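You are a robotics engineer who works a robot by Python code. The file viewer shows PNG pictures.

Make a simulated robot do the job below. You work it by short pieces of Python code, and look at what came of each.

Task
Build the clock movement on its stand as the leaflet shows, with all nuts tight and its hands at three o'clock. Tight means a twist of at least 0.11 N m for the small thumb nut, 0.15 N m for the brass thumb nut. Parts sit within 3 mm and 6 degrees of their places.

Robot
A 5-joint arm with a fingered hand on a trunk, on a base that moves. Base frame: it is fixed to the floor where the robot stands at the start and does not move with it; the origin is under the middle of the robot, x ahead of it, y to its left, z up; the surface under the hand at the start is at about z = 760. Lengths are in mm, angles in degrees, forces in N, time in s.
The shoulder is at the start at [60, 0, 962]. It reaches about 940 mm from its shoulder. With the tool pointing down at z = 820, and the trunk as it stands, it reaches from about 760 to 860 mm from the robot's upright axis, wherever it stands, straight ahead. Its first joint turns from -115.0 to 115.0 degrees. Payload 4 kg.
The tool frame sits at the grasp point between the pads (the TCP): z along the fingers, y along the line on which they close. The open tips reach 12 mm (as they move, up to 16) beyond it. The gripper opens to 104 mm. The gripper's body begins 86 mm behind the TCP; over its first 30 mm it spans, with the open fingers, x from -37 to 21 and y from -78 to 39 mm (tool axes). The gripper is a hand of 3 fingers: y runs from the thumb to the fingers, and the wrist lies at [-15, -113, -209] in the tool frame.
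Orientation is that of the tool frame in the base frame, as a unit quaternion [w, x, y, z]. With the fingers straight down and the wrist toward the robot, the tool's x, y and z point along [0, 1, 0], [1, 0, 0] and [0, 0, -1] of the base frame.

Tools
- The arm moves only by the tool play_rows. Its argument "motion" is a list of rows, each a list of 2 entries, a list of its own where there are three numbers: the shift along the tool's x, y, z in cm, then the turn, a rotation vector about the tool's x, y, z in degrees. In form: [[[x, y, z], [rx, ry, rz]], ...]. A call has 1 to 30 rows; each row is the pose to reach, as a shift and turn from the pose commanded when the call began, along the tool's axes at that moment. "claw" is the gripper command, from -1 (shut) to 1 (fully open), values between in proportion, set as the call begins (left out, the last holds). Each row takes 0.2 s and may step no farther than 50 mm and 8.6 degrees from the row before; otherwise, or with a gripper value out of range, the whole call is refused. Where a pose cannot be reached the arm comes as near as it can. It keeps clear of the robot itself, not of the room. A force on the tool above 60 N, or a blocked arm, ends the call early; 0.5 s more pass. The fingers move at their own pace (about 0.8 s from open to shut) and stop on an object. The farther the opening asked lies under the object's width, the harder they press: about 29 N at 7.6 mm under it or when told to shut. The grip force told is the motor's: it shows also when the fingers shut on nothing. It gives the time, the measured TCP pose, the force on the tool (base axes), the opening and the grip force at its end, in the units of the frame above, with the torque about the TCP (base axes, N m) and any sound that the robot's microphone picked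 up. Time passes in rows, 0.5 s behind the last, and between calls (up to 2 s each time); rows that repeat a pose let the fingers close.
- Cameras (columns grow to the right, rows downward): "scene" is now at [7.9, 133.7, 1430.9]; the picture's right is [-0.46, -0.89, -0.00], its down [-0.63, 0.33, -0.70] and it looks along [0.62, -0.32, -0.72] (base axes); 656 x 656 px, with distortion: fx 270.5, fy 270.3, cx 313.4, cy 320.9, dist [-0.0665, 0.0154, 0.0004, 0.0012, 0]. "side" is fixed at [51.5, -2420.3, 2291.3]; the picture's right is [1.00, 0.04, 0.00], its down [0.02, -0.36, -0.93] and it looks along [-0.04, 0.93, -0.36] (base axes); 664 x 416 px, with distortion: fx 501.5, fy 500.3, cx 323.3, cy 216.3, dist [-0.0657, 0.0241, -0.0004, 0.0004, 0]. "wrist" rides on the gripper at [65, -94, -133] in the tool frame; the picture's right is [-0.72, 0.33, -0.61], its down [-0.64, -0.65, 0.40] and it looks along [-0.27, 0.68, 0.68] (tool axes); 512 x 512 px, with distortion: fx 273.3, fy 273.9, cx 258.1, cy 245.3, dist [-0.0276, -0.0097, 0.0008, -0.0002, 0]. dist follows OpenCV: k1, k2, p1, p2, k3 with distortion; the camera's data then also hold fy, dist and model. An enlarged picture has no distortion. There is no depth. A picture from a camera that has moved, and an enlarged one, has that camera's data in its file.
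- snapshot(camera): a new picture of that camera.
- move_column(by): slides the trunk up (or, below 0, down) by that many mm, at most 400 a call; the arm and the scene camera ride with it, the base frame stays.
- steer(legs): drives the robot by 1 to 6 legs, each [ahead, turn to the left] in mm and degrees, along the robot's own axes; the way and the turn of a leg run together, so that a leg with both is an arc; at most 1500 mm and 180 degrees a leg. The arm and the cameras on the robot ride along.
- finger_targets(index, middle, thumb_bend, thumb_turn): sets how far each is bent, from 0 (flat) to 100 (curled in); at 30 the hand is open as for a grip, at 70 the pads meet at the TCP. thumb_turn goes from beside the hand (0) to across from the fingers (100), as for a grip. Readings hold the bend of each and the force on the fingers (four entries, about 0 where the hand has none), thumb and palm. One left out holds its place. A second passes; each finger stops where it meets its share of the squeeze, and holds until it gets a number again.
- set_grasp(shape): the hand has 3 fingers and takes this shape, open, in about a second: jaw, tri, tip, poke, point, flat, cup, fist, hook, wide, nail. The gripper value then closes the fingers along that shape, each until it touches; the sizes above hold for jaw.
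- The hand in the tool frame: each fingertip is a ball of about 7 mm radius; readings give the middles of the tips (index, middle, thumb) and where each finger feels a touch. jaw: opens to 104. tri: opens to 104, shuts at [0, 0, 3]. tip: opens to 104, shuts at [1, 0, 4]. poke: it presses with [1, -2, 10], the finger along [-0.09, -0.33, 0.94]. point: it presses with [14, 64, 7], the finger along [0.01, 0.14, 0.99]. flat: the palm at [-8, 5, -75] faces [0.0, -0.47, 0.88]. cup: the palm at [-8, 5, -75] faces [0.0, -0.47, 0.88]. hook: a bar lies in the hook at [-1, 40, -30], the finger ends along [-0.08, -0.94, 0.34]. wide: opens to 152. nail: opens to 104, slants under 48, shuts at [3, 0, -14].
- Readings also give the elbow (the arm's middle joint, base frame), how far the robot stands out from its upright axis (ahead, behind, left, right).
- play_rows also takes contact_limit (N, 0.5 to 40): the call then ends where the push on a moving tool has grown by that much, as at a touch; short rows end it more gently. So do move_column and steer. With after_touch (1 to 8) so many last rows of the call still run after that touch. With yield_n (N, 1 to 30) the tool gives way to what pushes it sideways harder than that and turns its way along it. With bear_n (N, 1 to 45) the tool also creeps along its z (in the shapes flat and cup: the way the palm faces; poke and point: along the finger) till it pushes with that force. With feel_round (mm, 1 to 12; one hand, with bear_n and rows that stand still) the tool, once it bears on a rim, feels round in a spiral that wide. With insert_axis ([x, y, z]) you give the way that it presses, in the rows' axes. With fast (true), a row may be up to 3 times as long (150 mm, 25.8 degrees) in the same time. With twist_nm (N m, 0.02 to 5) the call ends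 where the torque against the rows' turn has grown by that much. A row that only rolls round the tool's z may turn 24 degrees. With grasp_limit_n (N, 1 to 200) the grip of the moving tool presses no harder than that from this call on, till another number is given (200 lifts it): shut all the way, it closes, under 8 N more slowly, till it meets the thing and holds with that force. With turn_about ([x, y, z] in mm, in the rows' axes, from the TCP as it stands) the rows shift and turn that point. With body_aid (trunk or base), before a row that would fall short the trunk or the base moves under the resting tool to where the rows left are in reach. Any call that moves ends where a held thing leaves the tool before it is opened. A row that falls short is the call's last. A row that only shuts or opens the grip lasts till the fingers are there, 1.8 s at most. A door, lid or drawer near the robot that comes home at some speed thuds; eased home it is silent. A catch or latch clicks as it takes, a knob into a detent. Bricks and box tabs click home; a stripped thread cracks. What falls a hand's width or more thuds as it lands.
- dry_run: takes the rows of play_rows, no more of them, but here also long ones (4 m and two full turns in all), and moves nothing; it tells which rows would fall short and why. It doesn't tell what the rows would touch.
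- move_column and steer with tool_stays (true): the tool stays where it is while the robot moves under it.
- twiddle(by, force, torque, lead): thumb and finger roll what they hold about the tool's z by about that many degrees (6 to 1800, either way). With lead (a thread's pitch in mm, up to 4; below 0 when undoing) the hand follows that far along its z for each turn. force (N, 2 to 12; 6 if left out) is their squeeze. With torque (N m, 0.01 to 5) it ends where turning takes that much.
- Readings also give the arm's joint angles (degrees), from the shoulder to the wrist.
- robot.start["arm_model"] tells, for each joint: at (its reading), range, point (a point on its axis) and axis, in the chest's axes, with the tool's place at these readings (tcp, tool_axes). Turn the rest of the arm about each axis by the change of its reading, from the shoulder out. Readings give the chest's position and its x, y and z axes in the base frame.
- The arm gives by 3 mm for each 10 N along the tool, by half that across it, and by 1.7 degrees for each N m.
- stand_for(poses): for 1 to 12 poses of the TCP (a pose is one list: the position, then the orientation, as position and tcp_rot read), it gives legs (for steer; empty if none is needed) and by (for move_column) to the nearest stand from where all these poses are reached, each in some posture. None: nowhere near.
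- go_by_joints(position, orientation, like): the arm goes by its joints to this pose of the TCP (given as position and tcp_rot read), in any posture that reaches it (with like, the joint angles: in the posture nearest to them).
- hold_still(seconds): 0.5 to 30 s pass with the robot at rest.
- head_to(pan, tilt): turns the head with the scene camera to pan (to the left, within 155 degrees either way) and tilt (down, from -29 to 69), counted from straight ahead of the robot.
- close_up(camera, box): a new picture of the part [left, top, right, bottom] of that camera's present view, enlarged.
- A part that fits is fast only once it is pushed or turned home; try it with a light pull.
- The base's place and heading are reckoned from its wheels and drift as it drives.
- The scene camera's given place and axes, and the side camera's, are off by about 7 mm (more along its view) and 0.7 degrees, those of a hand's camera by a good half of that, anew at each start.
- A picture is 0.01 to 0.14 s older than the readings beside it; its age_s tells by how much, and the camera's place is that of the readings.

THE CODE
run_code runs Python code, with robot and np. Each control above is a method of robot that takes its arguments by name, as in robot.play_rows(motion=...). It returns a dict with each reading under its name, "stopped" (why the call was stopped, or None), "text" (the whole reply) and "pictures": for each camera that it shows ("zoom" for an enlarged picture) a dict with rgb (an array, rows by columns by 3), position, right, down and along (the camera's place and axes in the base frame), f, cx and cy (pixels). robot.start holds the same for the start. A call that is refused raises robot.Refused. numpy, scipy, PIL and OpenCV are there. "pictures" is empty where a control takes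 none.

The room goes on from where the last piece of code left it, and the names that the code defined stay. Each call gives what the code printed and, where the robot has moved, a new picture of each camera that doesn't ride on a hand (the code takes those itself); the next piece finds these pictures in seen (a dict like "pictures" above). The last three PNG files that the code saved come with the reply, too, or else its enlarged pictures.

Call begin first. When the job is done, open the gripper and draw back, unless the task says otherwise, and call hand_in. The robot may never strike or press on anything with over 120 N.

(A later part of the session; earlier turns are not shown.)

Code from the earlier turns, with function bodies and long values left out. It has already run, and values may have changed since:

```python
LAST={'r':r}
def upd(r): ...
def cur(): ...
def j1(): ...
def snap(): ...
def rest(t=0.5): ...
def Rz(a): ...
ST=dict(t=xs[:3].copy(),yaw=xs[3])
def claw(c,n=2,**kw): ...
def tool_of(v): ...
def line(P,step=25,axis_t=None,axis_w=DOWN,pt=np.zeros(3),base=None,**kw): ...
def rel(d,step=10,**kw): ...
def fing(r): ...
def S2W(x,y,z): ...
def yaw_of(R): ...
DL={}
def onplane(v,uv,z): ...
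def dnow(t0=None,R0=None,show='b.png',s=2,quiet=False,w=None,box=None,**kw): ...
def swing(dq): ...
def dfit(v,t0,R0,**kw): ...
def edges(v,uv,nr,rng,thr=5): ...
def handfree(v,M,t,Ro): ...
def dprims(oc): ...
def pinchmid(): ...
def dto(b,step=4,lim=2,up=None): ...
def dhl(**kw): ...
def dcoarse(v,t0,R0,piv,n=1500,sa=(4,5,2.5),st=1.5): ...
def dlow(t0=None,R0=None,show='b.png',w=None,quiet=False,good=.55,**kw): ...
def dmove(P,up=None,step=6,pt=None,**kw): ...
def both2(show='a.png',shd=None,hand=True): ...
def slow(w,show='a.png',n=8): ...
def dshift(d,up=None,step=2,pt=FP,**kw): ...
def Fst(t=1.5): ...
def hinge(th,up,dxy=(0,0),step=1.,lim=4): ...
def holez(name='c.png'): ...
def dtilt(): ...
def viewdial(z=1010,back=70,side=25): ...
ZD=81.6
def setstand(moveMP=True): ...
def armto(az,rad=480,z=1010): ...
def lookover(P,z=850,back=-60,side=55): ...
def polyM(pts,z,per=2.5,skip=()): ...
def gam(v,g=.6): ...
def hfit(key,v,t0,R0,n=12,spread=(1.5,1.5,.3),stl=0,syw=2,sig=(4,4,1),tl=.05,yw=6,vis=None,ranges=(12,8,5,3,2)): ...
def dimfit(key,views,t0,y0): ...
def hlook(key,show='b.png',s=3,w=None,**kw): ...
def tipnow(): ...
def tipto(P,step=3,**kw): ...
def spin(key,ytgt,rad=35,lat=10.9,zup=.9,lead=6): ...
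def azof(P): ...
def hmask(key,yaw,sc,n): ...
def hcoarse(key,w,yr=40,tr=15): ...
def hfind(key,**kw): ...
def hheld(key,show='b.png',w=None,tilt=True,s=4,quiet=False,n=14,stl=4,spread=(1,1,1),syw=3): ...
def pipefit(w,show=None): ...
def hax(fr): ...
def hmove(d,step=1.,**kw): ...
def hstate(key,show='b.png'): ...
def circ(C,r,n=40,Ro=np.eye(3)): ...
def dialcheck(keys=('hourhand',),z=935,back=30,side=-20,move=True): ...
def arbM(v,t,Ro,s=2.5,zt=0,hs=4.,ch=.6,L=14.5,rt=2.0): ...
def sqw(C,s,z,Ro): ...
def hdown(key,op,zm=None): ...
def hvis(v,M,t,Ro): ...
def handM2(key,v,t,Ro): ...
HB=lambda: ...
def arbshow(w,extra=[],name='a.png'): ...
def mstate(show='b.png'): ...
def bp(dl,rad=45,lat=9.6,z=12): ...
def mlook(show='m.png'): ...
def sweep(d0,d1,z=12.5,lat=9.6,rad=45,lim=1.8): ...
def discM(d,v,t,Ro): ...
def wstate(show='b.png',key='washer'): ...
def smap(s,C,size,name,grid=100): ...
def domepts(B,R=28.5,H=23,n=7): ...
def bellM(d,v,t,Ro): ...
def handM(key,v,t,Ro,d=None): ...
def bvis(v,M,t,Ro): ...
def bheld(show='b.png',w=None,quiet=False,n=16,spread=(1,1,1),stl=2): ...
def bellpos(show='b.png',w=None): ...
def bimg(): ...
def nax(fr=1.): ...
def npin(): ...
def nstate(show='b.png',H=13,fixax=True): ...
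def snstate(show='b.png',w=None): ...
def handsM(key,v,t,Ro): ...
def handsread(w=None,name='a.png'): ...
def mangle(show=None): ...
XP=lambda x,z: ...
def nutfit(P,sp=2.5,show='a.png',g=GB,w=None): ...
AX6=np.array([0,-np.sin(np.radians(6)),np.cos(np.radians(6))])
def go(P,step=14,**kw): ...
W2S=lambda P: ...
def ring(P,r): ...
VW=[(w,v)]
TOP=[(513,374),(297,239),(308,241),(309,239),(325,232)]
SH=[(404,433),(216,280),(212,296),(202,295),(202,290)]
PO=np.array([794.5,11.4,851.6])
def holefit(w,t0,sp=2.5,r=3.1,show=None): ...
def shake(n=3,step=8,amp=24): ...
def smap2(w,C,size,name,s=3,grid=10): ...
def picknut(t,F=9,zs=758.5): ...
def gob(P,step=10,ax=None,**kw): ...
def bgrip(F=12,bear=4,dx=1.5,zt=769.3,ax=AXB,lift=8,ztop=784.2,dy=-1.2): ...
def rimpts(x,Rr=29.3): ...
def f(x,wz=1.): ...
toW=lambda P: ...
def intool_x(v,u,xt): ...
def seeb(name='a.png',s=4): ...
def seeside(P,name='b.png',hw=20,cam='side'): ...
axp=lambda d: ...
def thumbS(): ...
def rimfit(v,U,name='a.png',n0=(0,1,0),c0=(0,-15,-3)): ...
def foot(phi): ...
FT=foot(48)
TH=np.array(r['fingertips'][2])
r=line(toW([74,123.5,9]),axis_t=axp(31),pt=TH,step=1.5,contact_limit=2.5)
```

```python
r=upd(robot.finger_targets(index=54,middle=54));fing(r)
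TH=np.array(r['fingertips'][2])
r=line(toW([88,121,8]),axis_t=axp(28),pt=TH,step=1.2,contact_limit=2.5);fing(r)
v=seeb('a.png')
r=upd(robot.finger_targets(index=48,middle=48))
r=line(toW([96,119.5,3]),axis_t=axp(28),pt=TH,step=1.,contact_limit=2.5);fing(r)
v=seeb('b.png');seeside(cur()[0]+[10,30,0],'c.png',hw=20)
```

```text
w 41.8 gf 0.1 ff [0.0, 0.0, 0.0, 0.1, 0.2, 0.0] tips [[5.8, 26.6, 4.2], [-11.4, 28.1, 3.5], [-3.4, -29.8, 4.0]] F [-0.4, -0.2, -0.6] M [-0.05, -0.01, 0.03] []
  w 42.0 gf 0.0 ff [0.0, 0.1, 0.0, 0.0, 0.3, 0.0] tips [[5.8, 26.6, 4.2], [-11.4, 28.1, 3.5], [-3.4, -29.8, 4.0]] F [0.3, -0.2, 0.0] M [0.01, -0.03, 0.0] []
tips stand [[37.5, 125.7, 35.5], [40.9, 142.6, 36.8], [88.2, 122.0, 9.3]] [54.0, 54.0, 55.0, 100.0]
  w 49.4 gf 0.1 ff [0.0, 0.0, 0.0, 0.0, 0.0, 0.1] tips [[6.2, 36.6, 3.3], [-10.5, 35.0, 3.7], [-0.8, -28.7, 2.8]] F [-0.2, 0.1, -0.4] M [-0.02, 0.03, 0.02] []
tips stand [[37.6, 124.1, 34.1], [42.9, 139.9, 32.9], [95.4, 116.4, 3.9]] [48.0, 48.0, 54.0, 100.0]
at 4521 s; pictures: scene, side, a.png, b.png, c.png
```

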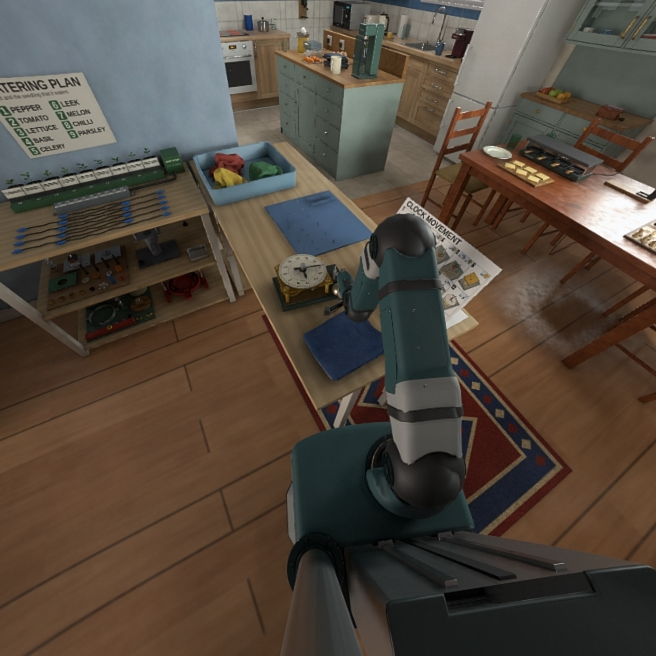

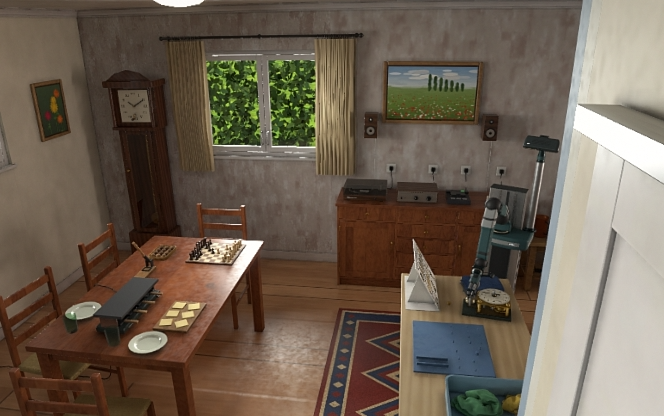

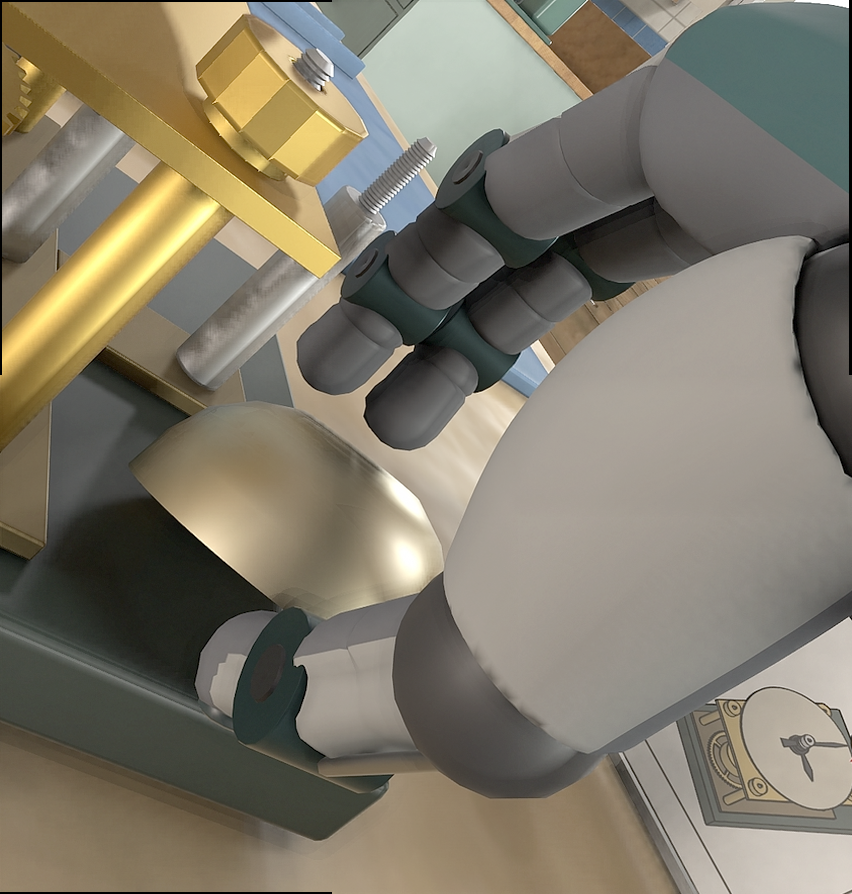

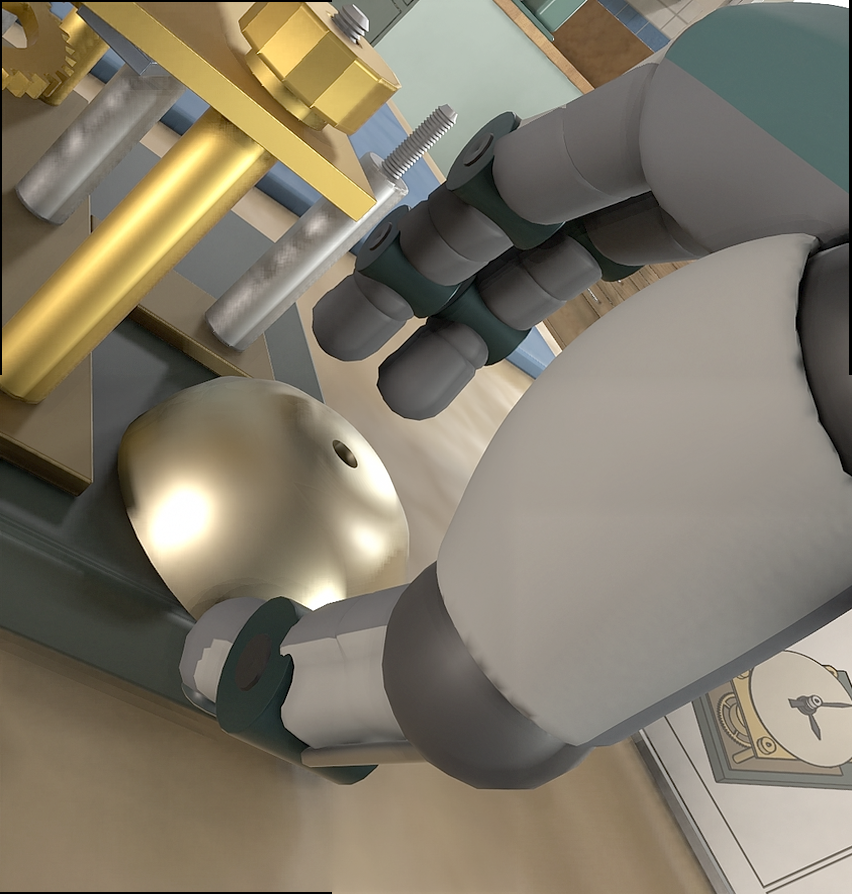

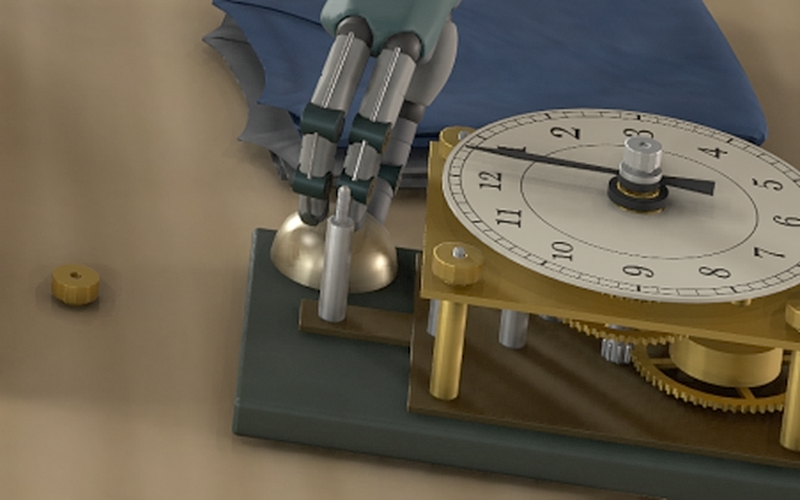

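```python
r=line(toW([106,115,8]),axis_t=axp(27),pt=TH,step=3,contact_limit=2.5)
r=line(toW([106,120,42]),axis_t=axp(7),pt=TH,step=5,contact_limit=2.5)
r=claw(60/52-1,3,grasp_limit_n=200);fing(r);print(r['shape'])
w=snap();p,R=tool_of(w)
t,info,v=holefit(w,S2W(64,133,20),r=2.95,sp=4,show='a.png');print(t.round(1),W2S(t).round(1),info['score'])
smap2(w,[70,125,-4],110,'b.png',grid=10)
```

```text
w 58.6 gf 0.1 ff [0.1, 0.1, 0.0, 0.0, 0.0, 0.0] tips [[9.3, 36.8, 4.1], [-8.7, 37.4, 4.0], [0.7, -36.5, 2.7]] F [-0.8, 0.3, -0.7] M [-0.03, 0.02, -0.05] []
tri
[799.7  69.6 804.7] [ 59.4 127.4  20. ] 0.99
at 4525 s; pictures: scene, side, a.png, b.png
```

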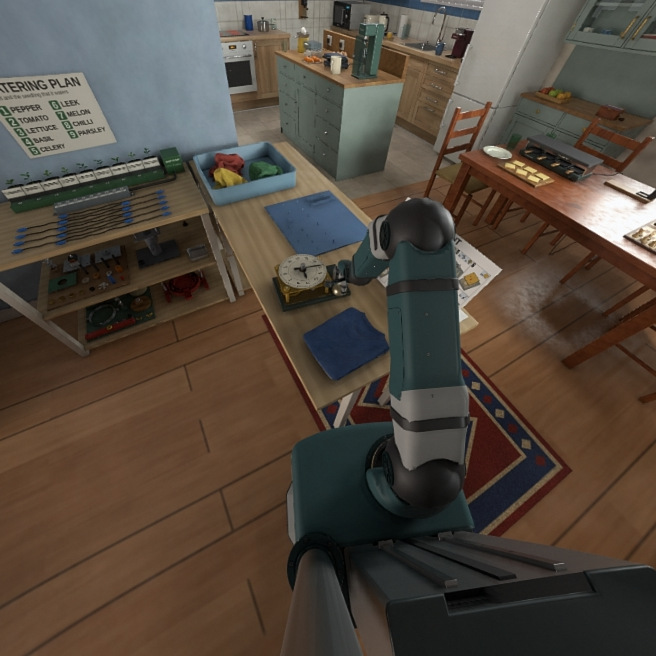

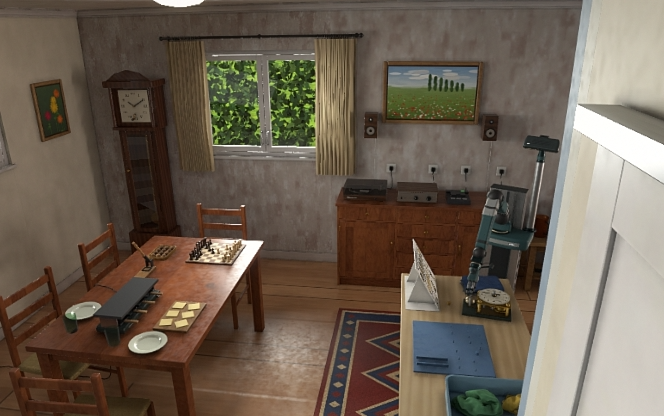

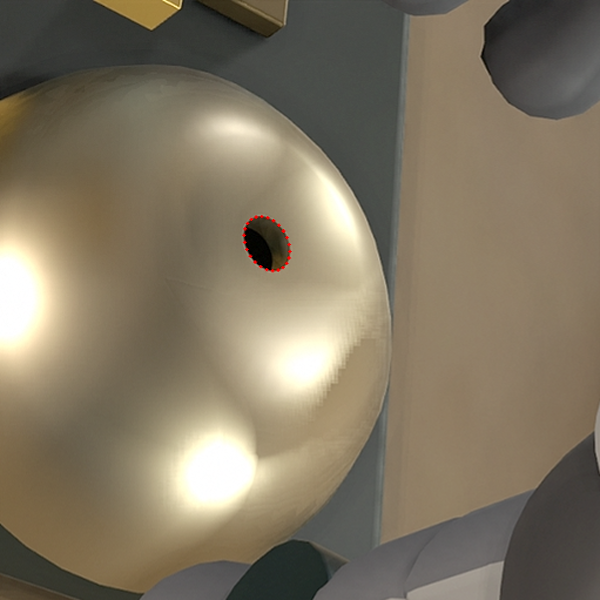

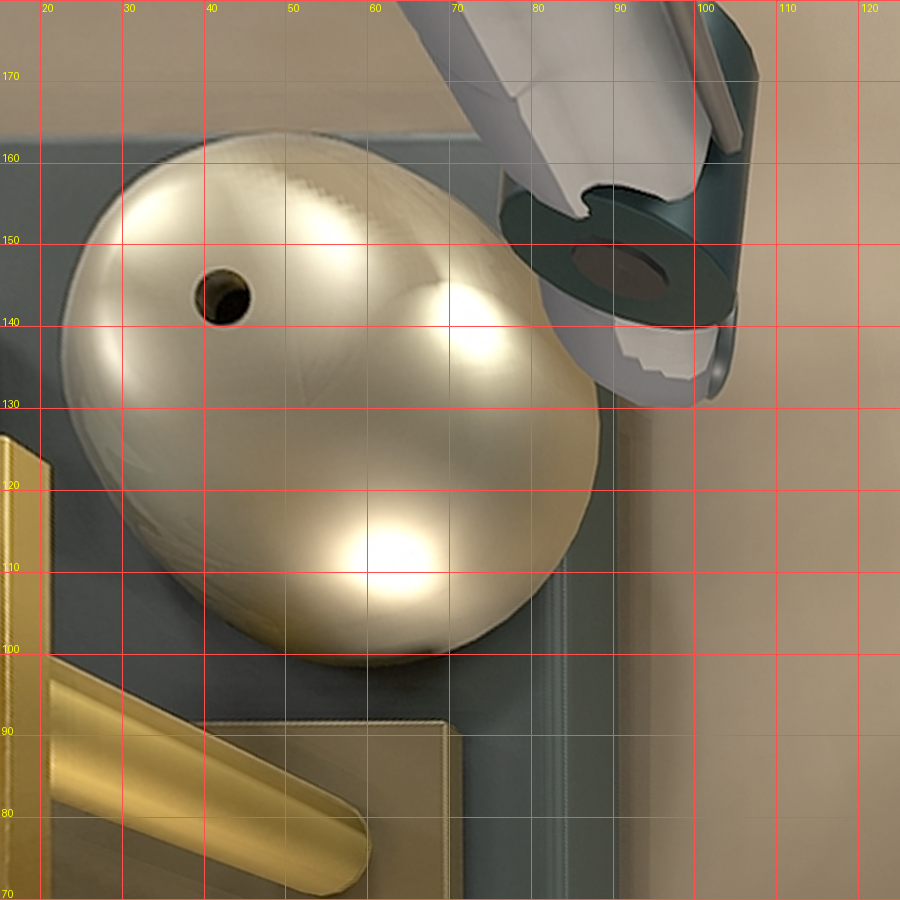

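```python
claw(56/52-1,2);T=np.array(LAST['r']['fingertips']);FM=(T[0]+T[1])/2
u=Rz(ST['yaw']).T@np.r_[(j1()[:2]-t[:2])/np.linalg.norm(j1()[:2]-t[:2]),0];print(u,FM)
Bs=W2S(t);A0=Bs-34.5*u
r=line(toW([A0[0],A0[1],22]),axis_t=axp(15),pt=FM,step=4,contact_limit=2);fing(r)
if not r['stopped']:
    r=line(toW([A0[0],A0[1],7]),axis_t=axp(15),pt=FM,step=1.5,contact_limit=2);fing(r)
    print([W2S(cur()[0]+cur()[1]@x).round(1) for x in np.array(r['fingertips'])])
    A1=np.array([67.5,130.5,0])-31*u
    if not r['stopped']: r=line(toW([A1[0],A1[1],7]),axis_t=axp(15),pt=FM,step=1.,contact_limit=2.5);fing(r)
w=snap();t,info,v=holefit(w,S2W(66,130,20),r=2.95,sp=4,show='a.png');print(t.round(1),W2S(t).round(1),info['score'])
v=seeb('b.png')
```

```text
[ 0.97 -0.23  0.  ] [-0.05 34.85  4.05]
  w 56.3 gf 0.1 ff [0.0, 0.1, 0.0, 0.0, 0.0, 0.1] tips [[9.0, 34.7, 4.4], [-9.1, 35.0, 3.7], [0.4, -35.3, 3.6]] F [0.4, -0.1, 0.5] M [0.0, 0.01, 0.02] []
  w 56.4 gf 0.1 ff [0.0, 0.0, 0.0, 0.0, 0.0, 0.1] tips [[9.0, 34.7, 4.4], [-9.1, 35.0, 3.7], [0.4, -35.3, 3.6]] F [-0.1, -1.1, -0.1] M [-0.01, 0.0, -0.06] []
[array([ 24.1, 126.5,   5.5]), array([ 28.6, 144. ,   6.2]), array([ 91.9, 117.4, -11.8])]
  w 56.2 gf 0.0 ff [0.2, 0.1, 0.1, 0.0, 0.1, 0.0] tips [[9.0, 34.7, 4.4], [-9.1, 35.0, 3.7], [0.4, -35.3, 3.6]] F [0.1, -0.1, -0.6] M [-0.04, 0.04, -0.03] []
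[801.1  77.5 804.7] [ 67.4 126.9  20. ] 1.0
tips stand [[34.2, 127.6, 6.3], [38.8, 145.1, 7.0], [101.8, 118.1, -11.3]] [48.0, 48.0, 48.0, 100.0]
at 4533 s; pictures: scene, side, a.png, b.png
```

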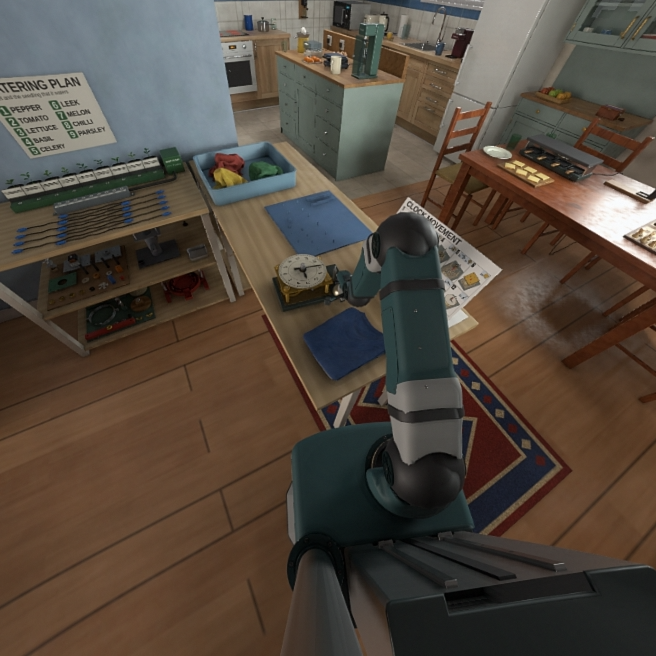

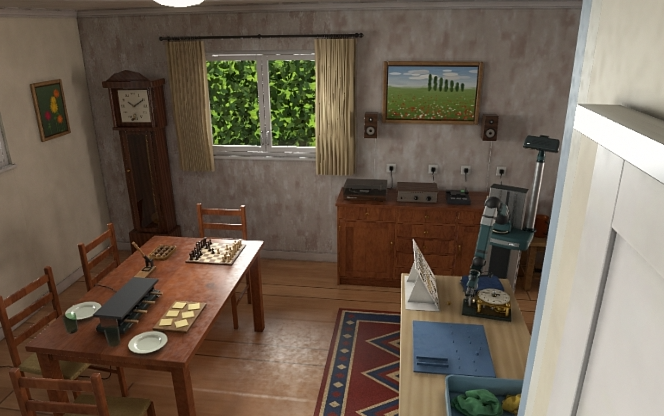

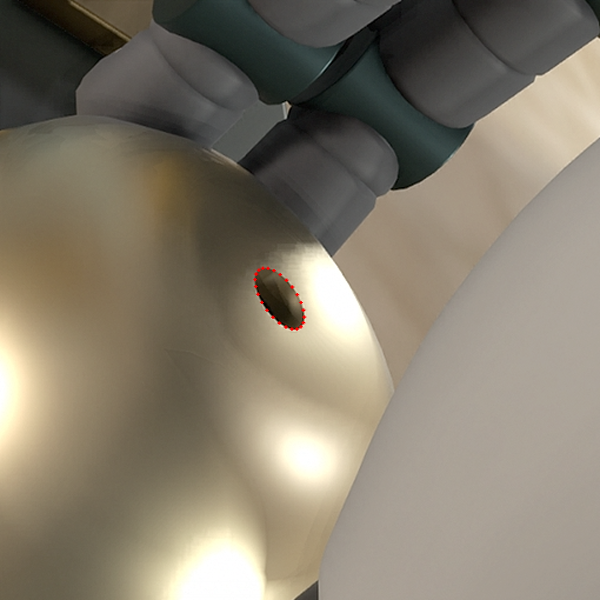

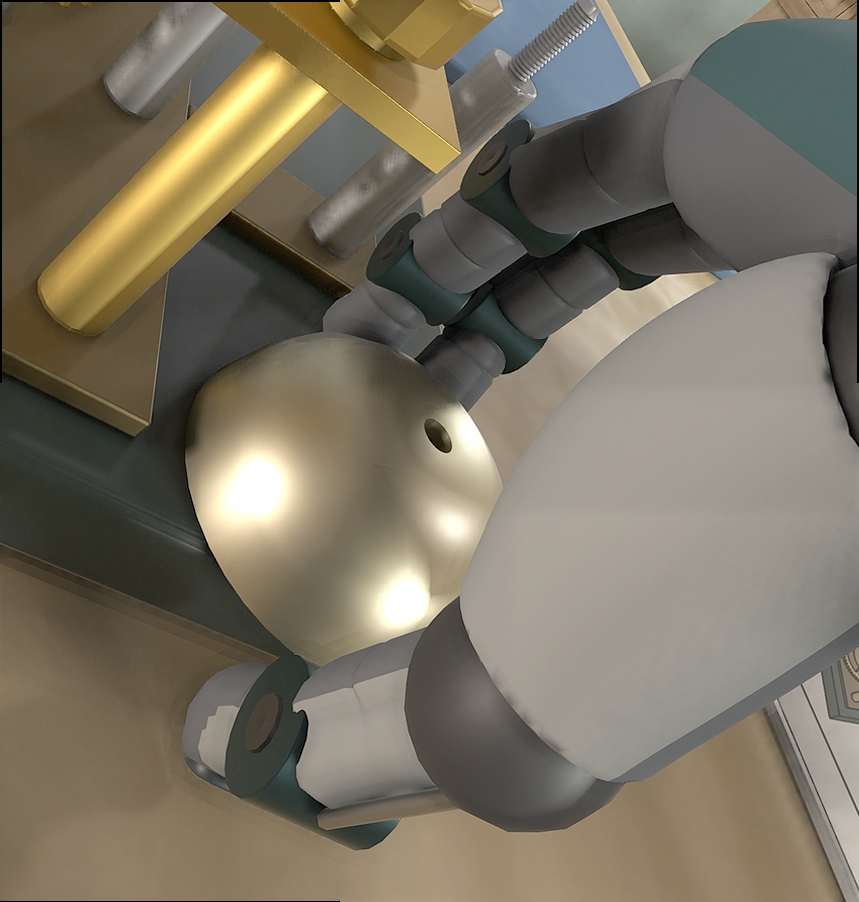

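```python
B=t.copy();pt=np.array([1.5,-.8,4.])
p,R=cur();r=line(p+R@pt+toW([-2,0,12])-toW([0,0,0]),axis_t=axp(13),pt=pt,step=3,contact_limit=2.5)
claw(59/52-1,2)
r=line([B[0],B[1],798],axis_t=AX6,pt=pt,step=3,contact_limit=2.5)
w=snap();t,info,v=holefit(w,B,r=2.95);print('hole',t.round(1),info['score'])
if info['score']>.6: B=t
r=line([B[0],B[1],780],axis_t=AX6,pt=pt,step=1.2,contact_limit=2);fing(r)
p,R=cur();print('tips world',(p+np.array(r['fingertips'])@R.T).round(1).tolist(),'pitch',np.degrees(np.arcsin(R[2,1])))
r=claw(-1,7,grasp_limit_n=4,bear_n=3);fing(r)
p,R=cur();print('tips world',(p+np.array(r['fingertips'])@R.T).round(1).tolist(),'pitch',np.degrees(np.arcsin(R[2,1])))
w=snap();t,info,v=holefit(w,B,r=2.95);p,R=tool_of(w);print('hole',t.round(1),(R.T@(t-p)).round(1),info['score'])
v=seeb('a.png')
```

```text
hole [798.9  76.3 804.8] 0.98
STOP: stopped in row 13: the force on the tool changed by as much as was asked; the commanded pose now lies on the row's line, as far along as the tool got
  w 58.6 gf 0.1 ff [0.1, 1.9, 0.1, 0.0, 0.0, 0.0] tips [[9.0, 37.2, 4.3], [-7.7, 36.1, 4.6], [0.2, -37.3, 2.8]] F [0.6, 1.3, 0.9] M [-0.07, 0.09, -0.03] [('touch', [None, [-11.3, 36.1, 11.3], None])]
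tips world [[791.9, 40.4, 790.8], [776.8, 47.5, 790.4], [810.8, 112.8, 784.1]] pitch 6.318745057272333
  w 48.6 gf 4.0 ff [1.5, 3.7, 0.1, 0.0, 3.9, 0.0] tips [[8.5, 31.2, 3.9], [-8.3, 29.8, 4.3], [0.1, -33.7, 3.4]] F [0.1, 1.0, 3.8] M [-0.04, 0.02, 0.02] [('touch', [[7.2, 25.7, 5.0], [-9.3, 27.6, 9.0], [-1.2, -28.8, 6.5]])]
tips world [[794.5, 44.8, 789.6], [779.3, 52.2, 789.1], [810.1, 108.0, 783.0]] pitch 6.318745057272333
hole [800.5  76.6 804.8] [  2.8   1.  -14.4] 0.99
tips stand [[34.0, 130.4, 5.1], [39.8, 146.2, 4.6], [98.5, 121.2, -1.5]] [52.0, 52.0, 50.0, 100.0]
at 4541 s; pictures: scene, side, a.png
```

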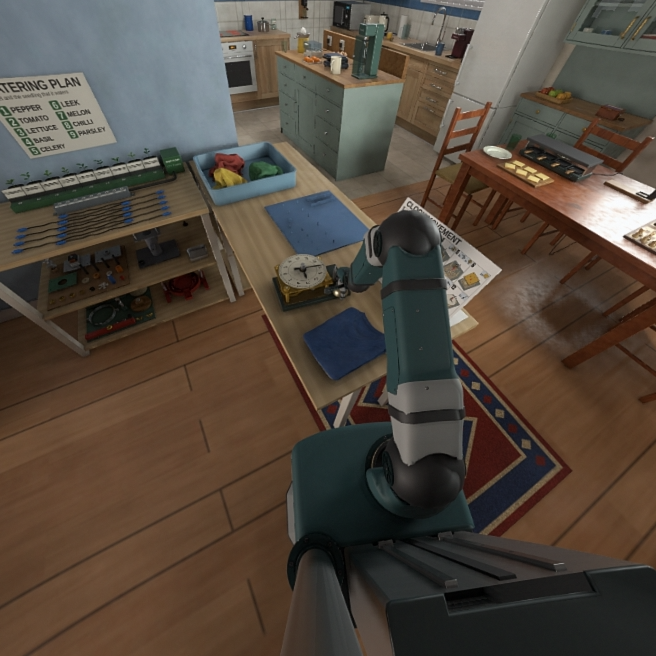

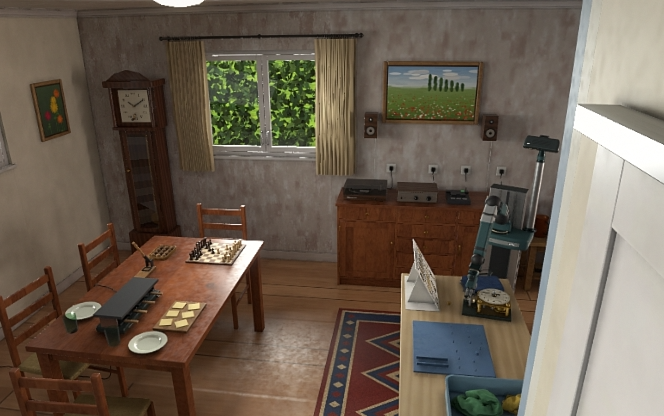

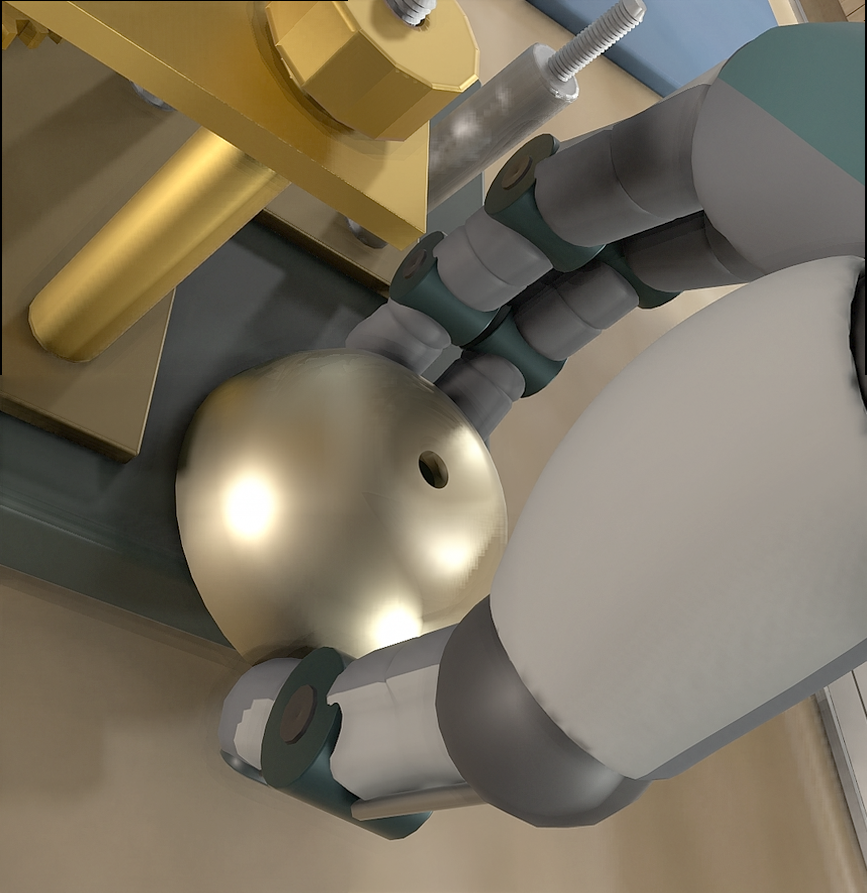

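```python
r=claw(-1,2,grasp_limit_n=8);fing(r)
ok=r['grip_width']>45.5
if ok:
    r=claw(-1,2,grasp_limit_n=13);fing(r);ok=r['grip_width']>44
if ok:
    r=rel([0,0,9],step=1.5);fing(r)
    r=rest(1.);print(r['mean force'],r['grip_width'])
    w=snap();p,R=tool_of(w);t,info,v=holefit(w,p+R@[2,0,-12.5],r=2.95,show='b.png');print('hole',t.round(1),(R.T@(t-p)).round(1),info['score'])
v=seeb('a.png');seeside(cur()[0]+[0,0,0],'c.png',hw=14)
```

```text
w 47.4 gf 7.6 ff [4.1, 3.7, 0.1, 0.0, 6.4, 0.0] tips [[9.2, 29.9, 3.6], [-9.3, 28.8, 4.8], [-1.1, -34.1, 2.9]] F [-0.1, -0.8, 2.4] M [-0.04, 0.03, -0.05] [('touch', [[8.9, 25.9, 6.9], [-7.2, 25.1, 4.4], [-0.2, -27.6, 4.3]])]
  w 46.5 gf 13.2 ff [6.4, 6.0, 0.0, 0.0, 11.6, 0.0] tips [[9.2, 29.9, 3.6], [-9.3, 28.8, 4.8], [0.7, -33.6, 2.7]] F [0.8, -0.3, 2.5] M [0.05, -0.04, -0.01] [('touch', [[9.3, 25.0, 4.6], [-6.5, 25.2, 5.1], [-0.3, -28.2, 4.3]])]
  w 44.9 gf 12.6 ff [5.3, 5.1, 0.0, 0.1, 10.3, 0.0] tips [[9.0, 28.4, 3.6], [-9.3, 27.7, 3.8], [-1.2, -31.7, 2.8]] F [0.5, 0.6, -0.8] M [-0.02, 0.02, 0.0] [('touch', [[8.7, 25.0, 4.6], [-5.6, 24.8, 8.4], [-0.8, -27.1, 5.3]])]
[0.07, 0.02, -0.75] 44.3
hole [802.7  76.6 811.3] [  4.4  -0.2 -12.5] 0.7
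tips stand [[36.3, 128.8, 13.7], [41.9, 146.3, 13.4], [96.3, 121.2, 8.3]] [53.0, 54.0, 54.0, 100.0]
at 4545 s; pictures: scene, side, b.png, a.png, c.png
```

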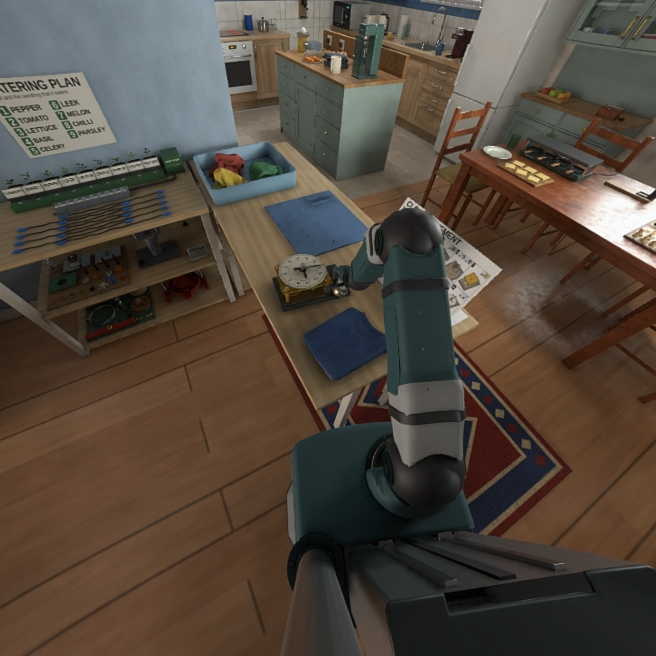

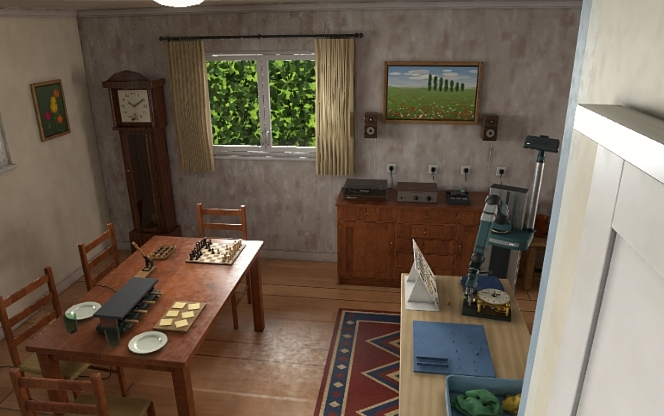

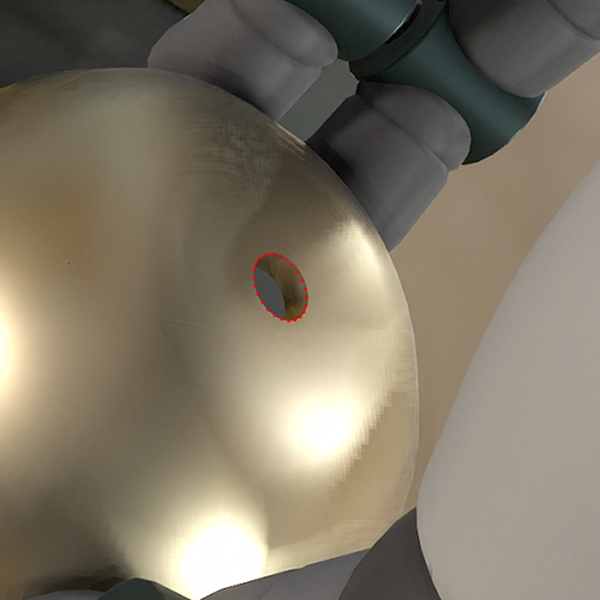

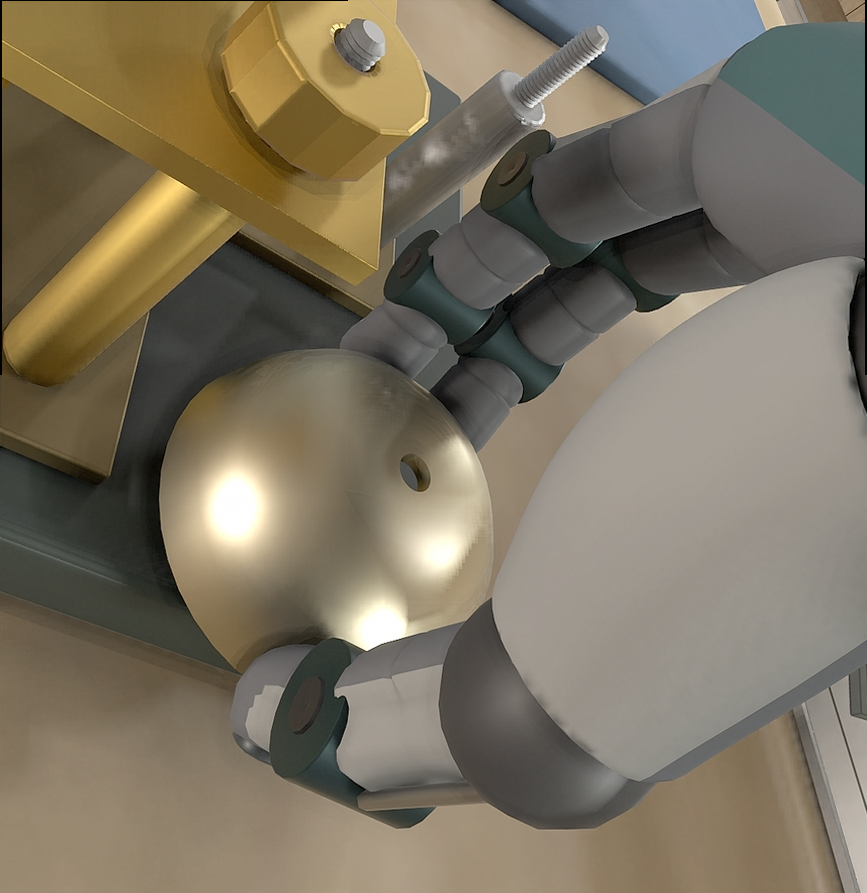

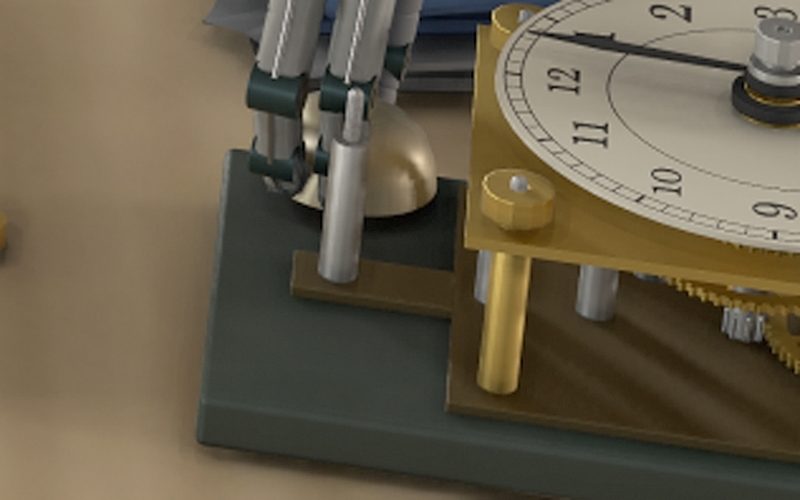

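```python
PD=[]
for (w_,v_),tp,sh,sz in zip(VW,TOP,SH,(800,500,500,500,500)):
    k=max(v_['rgb'].shape[:2])/sz
    t_,Ro,info=dfit(w_,S2W(0,0,ZD),Rz(ST['yaw']),n=10,spread=(1,1,.7),stl=.2,syw=.4,tl=.3,sig=(6,6,3),ranges=(5,3,2,1.5))
    z0=t_[2]-ZD
    A=onplane(v_,np.array(tp)*k,z0+66.8);Bq=onplane(v_,np.array(sh)*k,z0+49)
    print(info['score'],(t_-S2W(0,0,ZD)).round(1),'%.2f'%yaw_of(Ro),np.degrees(np.arcsin(Ro[:2,2])).round(2),'top',((A-t_)@Ro).round(2),'sh',((Bq-t_)@Ro).round(2));PD.append((A-t_)@Ro)
```

```text
0.467 [ 0.6  0.9 -0.7] 84.20 [-0.07  0.  ] top [ -0.48 127.41 -14.65] sh [  0.32 127.7  -32.45]
0.473 [ 0.6  0.3 -0.6] 84.17 [-0.  0.] top [  0.07 127.2  -14.79] sh [  0.25 127.44 -32.59]
0.461 [ 0.3  1.2 -1.2] 84.13 [ 0.01 -0.04] top [ -0.97 127.66 -14.83] sh [  0.28 127.67 -32.63]
0.468 [ 0.8  1.5 -1.4] 84.62 [ 0.22 -0.04] top [ -1.02 128.28 -15.3 ] sh [ -0.1  128.22 -33.1 ]
0.419 [ 0.5  0.3 -0. ] 84.26 [-0.02 -0.06] top [ -0.37 128.18 -14.76] sh [  0.1  127.77 -32.56]
at 4545 s; pictures: none, as the robot has not moved
```

```python
HT=np.array([3.9,.3,-12.])
def holepin(w,show=None,dy=1.2):
    global HT
    p,R=tool_of(w);t,info,v=holefit(w,p+R@HT,r=2.95,sp=1.8,show=show);T=np.array(LAST['r']['fingertips'])
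    cam=R.T@(w['position']-p);d=R.T@(t-p)-cam
    f=lambda y:(lambda c:np.hypot(*(T[2,:2]-c[:2]))-(np.hypot(*(T[0,:2]-c[:2]))+np.hypot(*(T[1,:2]-c[:2])))/2)(cam+d*(y-cam[1])/d[1])
    ys=np.linspace(-5,4,91);yc=ys[np.argmin([abs(f(y)) for y in ys])]+dy
    h=cam+d*(yc-cam[1])/d[1];print('hole pinned',h.round(1),'yc %.1f'%yc,info['score'])
    if info['score']>.5: HT=h
    return cam,d,info['score']
def gh(P,step,**kw):
    r=line(P,axis_t=AX6,pt=HT,step=step,**kw);p,R=cur();print(r['clock'],'hole at',(p+R@HT).round(1),'w',r['grip_width'],r['fingertips'],r['ft_force'],r['stopped']);return r
p,R=cur();H0=p+R@HT
r=gh([H0[0],H0[1]+1,H0[2]+24],6)
w=snap();holepin(w)
if r['grip_width']>42.8 and abs(HT[0])<6:
    r=gh([H0[0]-2,H0[1]+1,882],8)
    if r['grip_width']>42:
        r=gh([PO[0],PO[1],882],9)
        w=snap();holepin(w,'b.png')
v=seeb('a.png');seeside(cur()[0]+[0,0,0],'c.png',hw=14)
```

```text
4546.1 hole at [801.7  77.7 834.4] w 43.3 [[7.6, 29.7, 4.2], [-9.3, 27.7, 3.8], [-1.0, -30.9, 2.5]] [-0.3, -0.4, 0.0] None
hole pinned [  4.3   0.7 -10.7] yc 0.7 0.45
4547.8 hole at [799.8  75.  882.8] w 43.4 [[7.6, 29.7, 4.2], [-9.3, 27.7, 3.8], [-1.0, -30.9, 2.5]] [-0.1, -0.2, -0.9] None
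4549.7 hole at [793.9  14.3 881.5] w 43.4 [[7.6, 29.7, 4.2], [-9.3, 27.7, 3.8], [-1.0, -30.9, 2.5]] [0.0, -0.1, -1.4] None
hole pinned [  4.3   0.7 -10.1] yc 0.7 0.5
tips stand [[-27.2, 131.8, 83.2], [-20.9, 147.7, 83.4], [33.4, 124.8, 78.3]] [53.0, 54.0, 54.0, 100.0]
at 4550 s; pictures: scene, side, b.png, a.png, c.png
```

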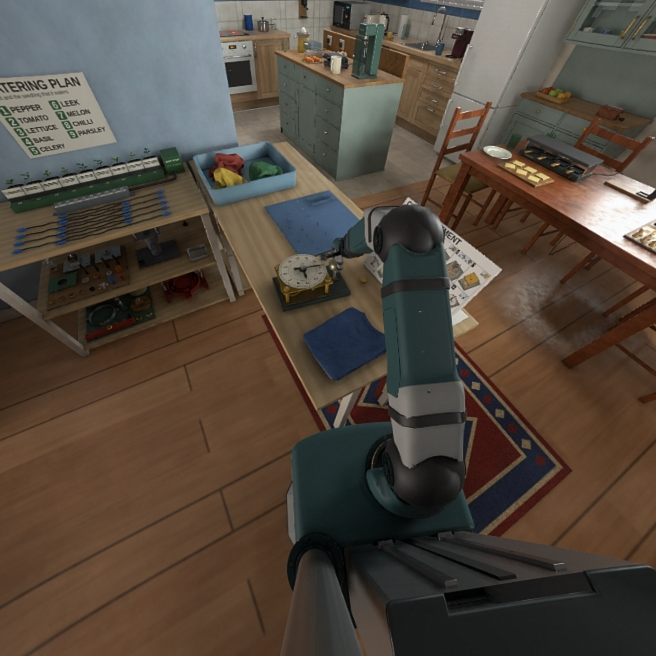

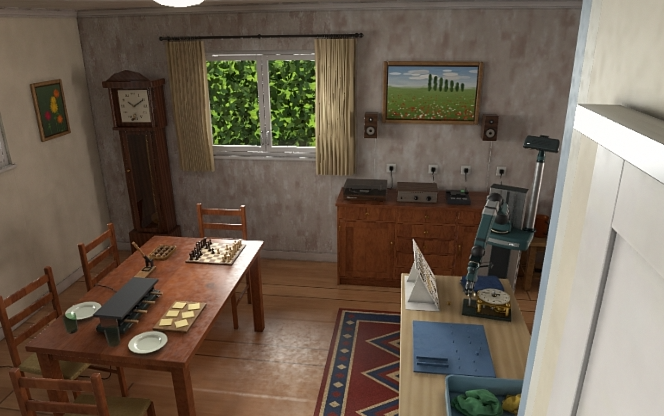

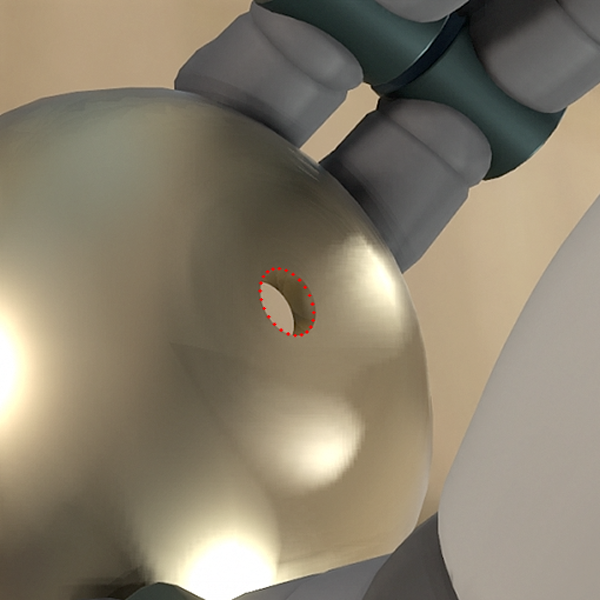

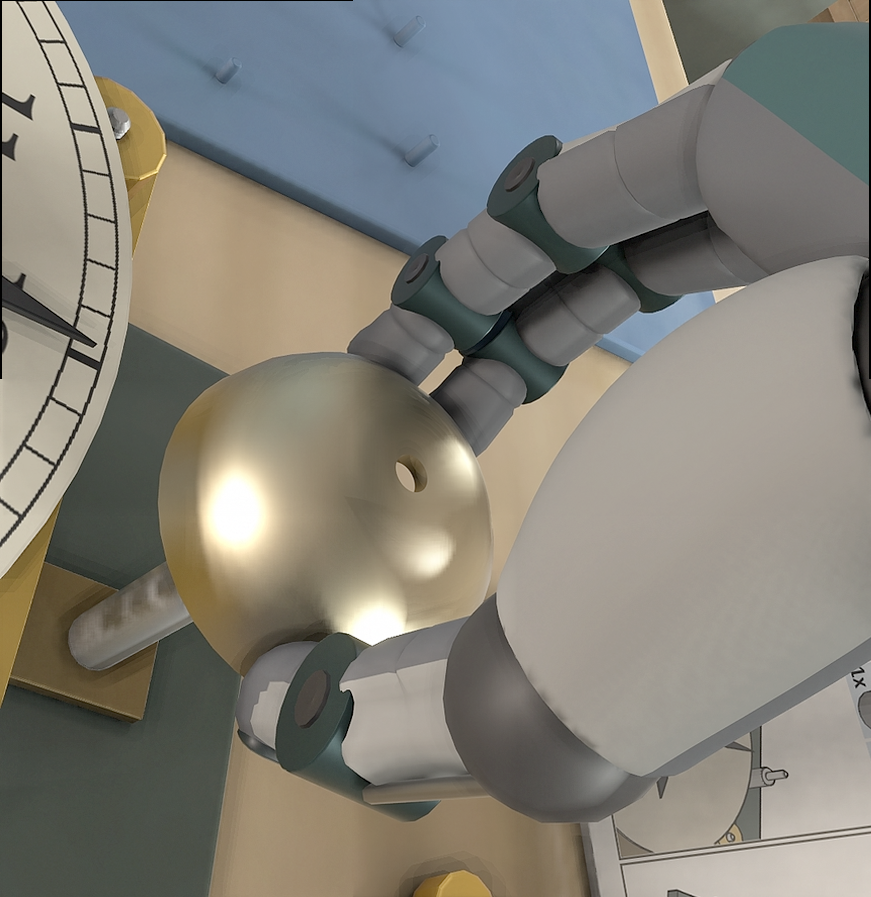

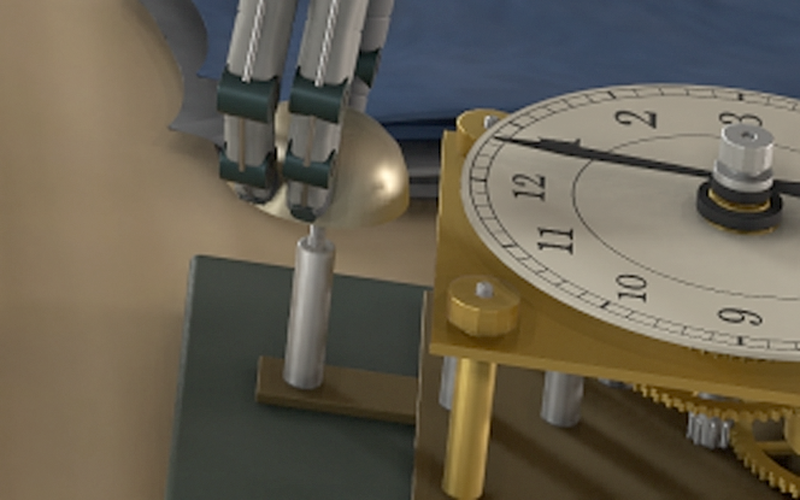

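```python
HT=np.array([4.3,.7,-10.1])
r=gh([PO[0],PO[1],859],4,contact_limit=2)
def aim():
    global HT
    w=snap();H_=HT.copy();cam,d,sc=holepin(w,'b.png');p,R=tool_of(w)
    if sc>.3: HT=cam+d*(.7-cam[1])/d[1]
    dnow(S2W(0,0,ZD),Rz(ST['yaw']),w=w,show='a.png',n=10,spread=(1,1,.7),stl=.2,syw=.4,tl=.3,sig=(6,6,3),ranges=(9,5,3,2),s=2)
    Pd=DL['t']+DL['R']@[0,127.7,-14.8];h=p+R@HT;print('stud by dial',Pd.round(1),'abs',PO,'hole',h.round(1));return Pd,h,cam,d
Pd,h,cam_,d_=aim()
tg=(Pd+PO)/2 if np.abs(Pd-PO)[:2].max()<2.5 else PO
if not r['stopped']:
    if np.hypot(*(tg-h)[:2])>.6: r=gh([tg[0],tg[1],857.5],.8,contact_limit=2)
    r=gh([tg[0],tg[1],846],1.,contact_limit=1.8);fing(r)
v=seeb('c.png')
```

```text
4551.4 hole at [792.7  10.5 859.1] w 42.6 [[7.6, 29.7, 4.2], [-9.3, 27.7, 3.8], [-1.0, -30.9, 2.5]] [0.2, 0.3, -0.9] None
hole pinned [ 4.3  0.7 -9.7] yc 0.7 0.51
dial [919.9  -1.5 865.8] yaw 84.1 tilt [ 0.1 -0.1] 0.502 tips [[-31.0, 131.8, -18.6], [-24.8, 147.6, -18.4], [29.6, 124.8, -23.1]]
stud by dial [792.9  11.6 851.3] abs [794.5  11.4 851.6] hole [793.2  10.7 858.3]
4552.5 hole at [796.2  11.8 858.2] w 42.4 [[7.6, 29.7, 4.2], [-9.3, 27.7, 3.8], [-1.0, -30.9, 2.5]] [0.0, -0.2, -1.8] None
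STOP: stopped in row 7: the force on the tool changed by as much as was asked; the commanded pose now lies on the row's line, as far along as the tool got
4554.3 hole at [795.3  13.2 855.5] w 27.1 [[9.0, 19.4, 4.0], [-8.9, 18.3, 3.3], [0.9, -18.2, 2.8]] [-0.5, 0.5, 1.3] stopped in row 7: the force on the tool changed by as much as was asked; the commanded pose now lies on the row's line, as far along as the tool got
  w 27.1 gf 5.1 ff [0.3, 0.1, 0.1, 0.1, 1.4, 0.0] tips [[9.0, 19.4, 4.0], [-8.9, 18.3, 3.3], [0.9, -18.2, 2.8]] F [-0.5, 0.5, 1.3] M [0.01, -0.02, -0.01] [('touch', [[8.0, 14.1, 8.2], None, [1.2, -14.3, 6.4]])]
tips stand [[-17.7, 127.2, 58.5], [-12.1, 144.3, 59.1], [20.7, 125.7, 55.8]] [61.0, 62.0, 59.0, 100.0]
at 4554 s; pictures: scene, side, b.png, a.png, c.png
```

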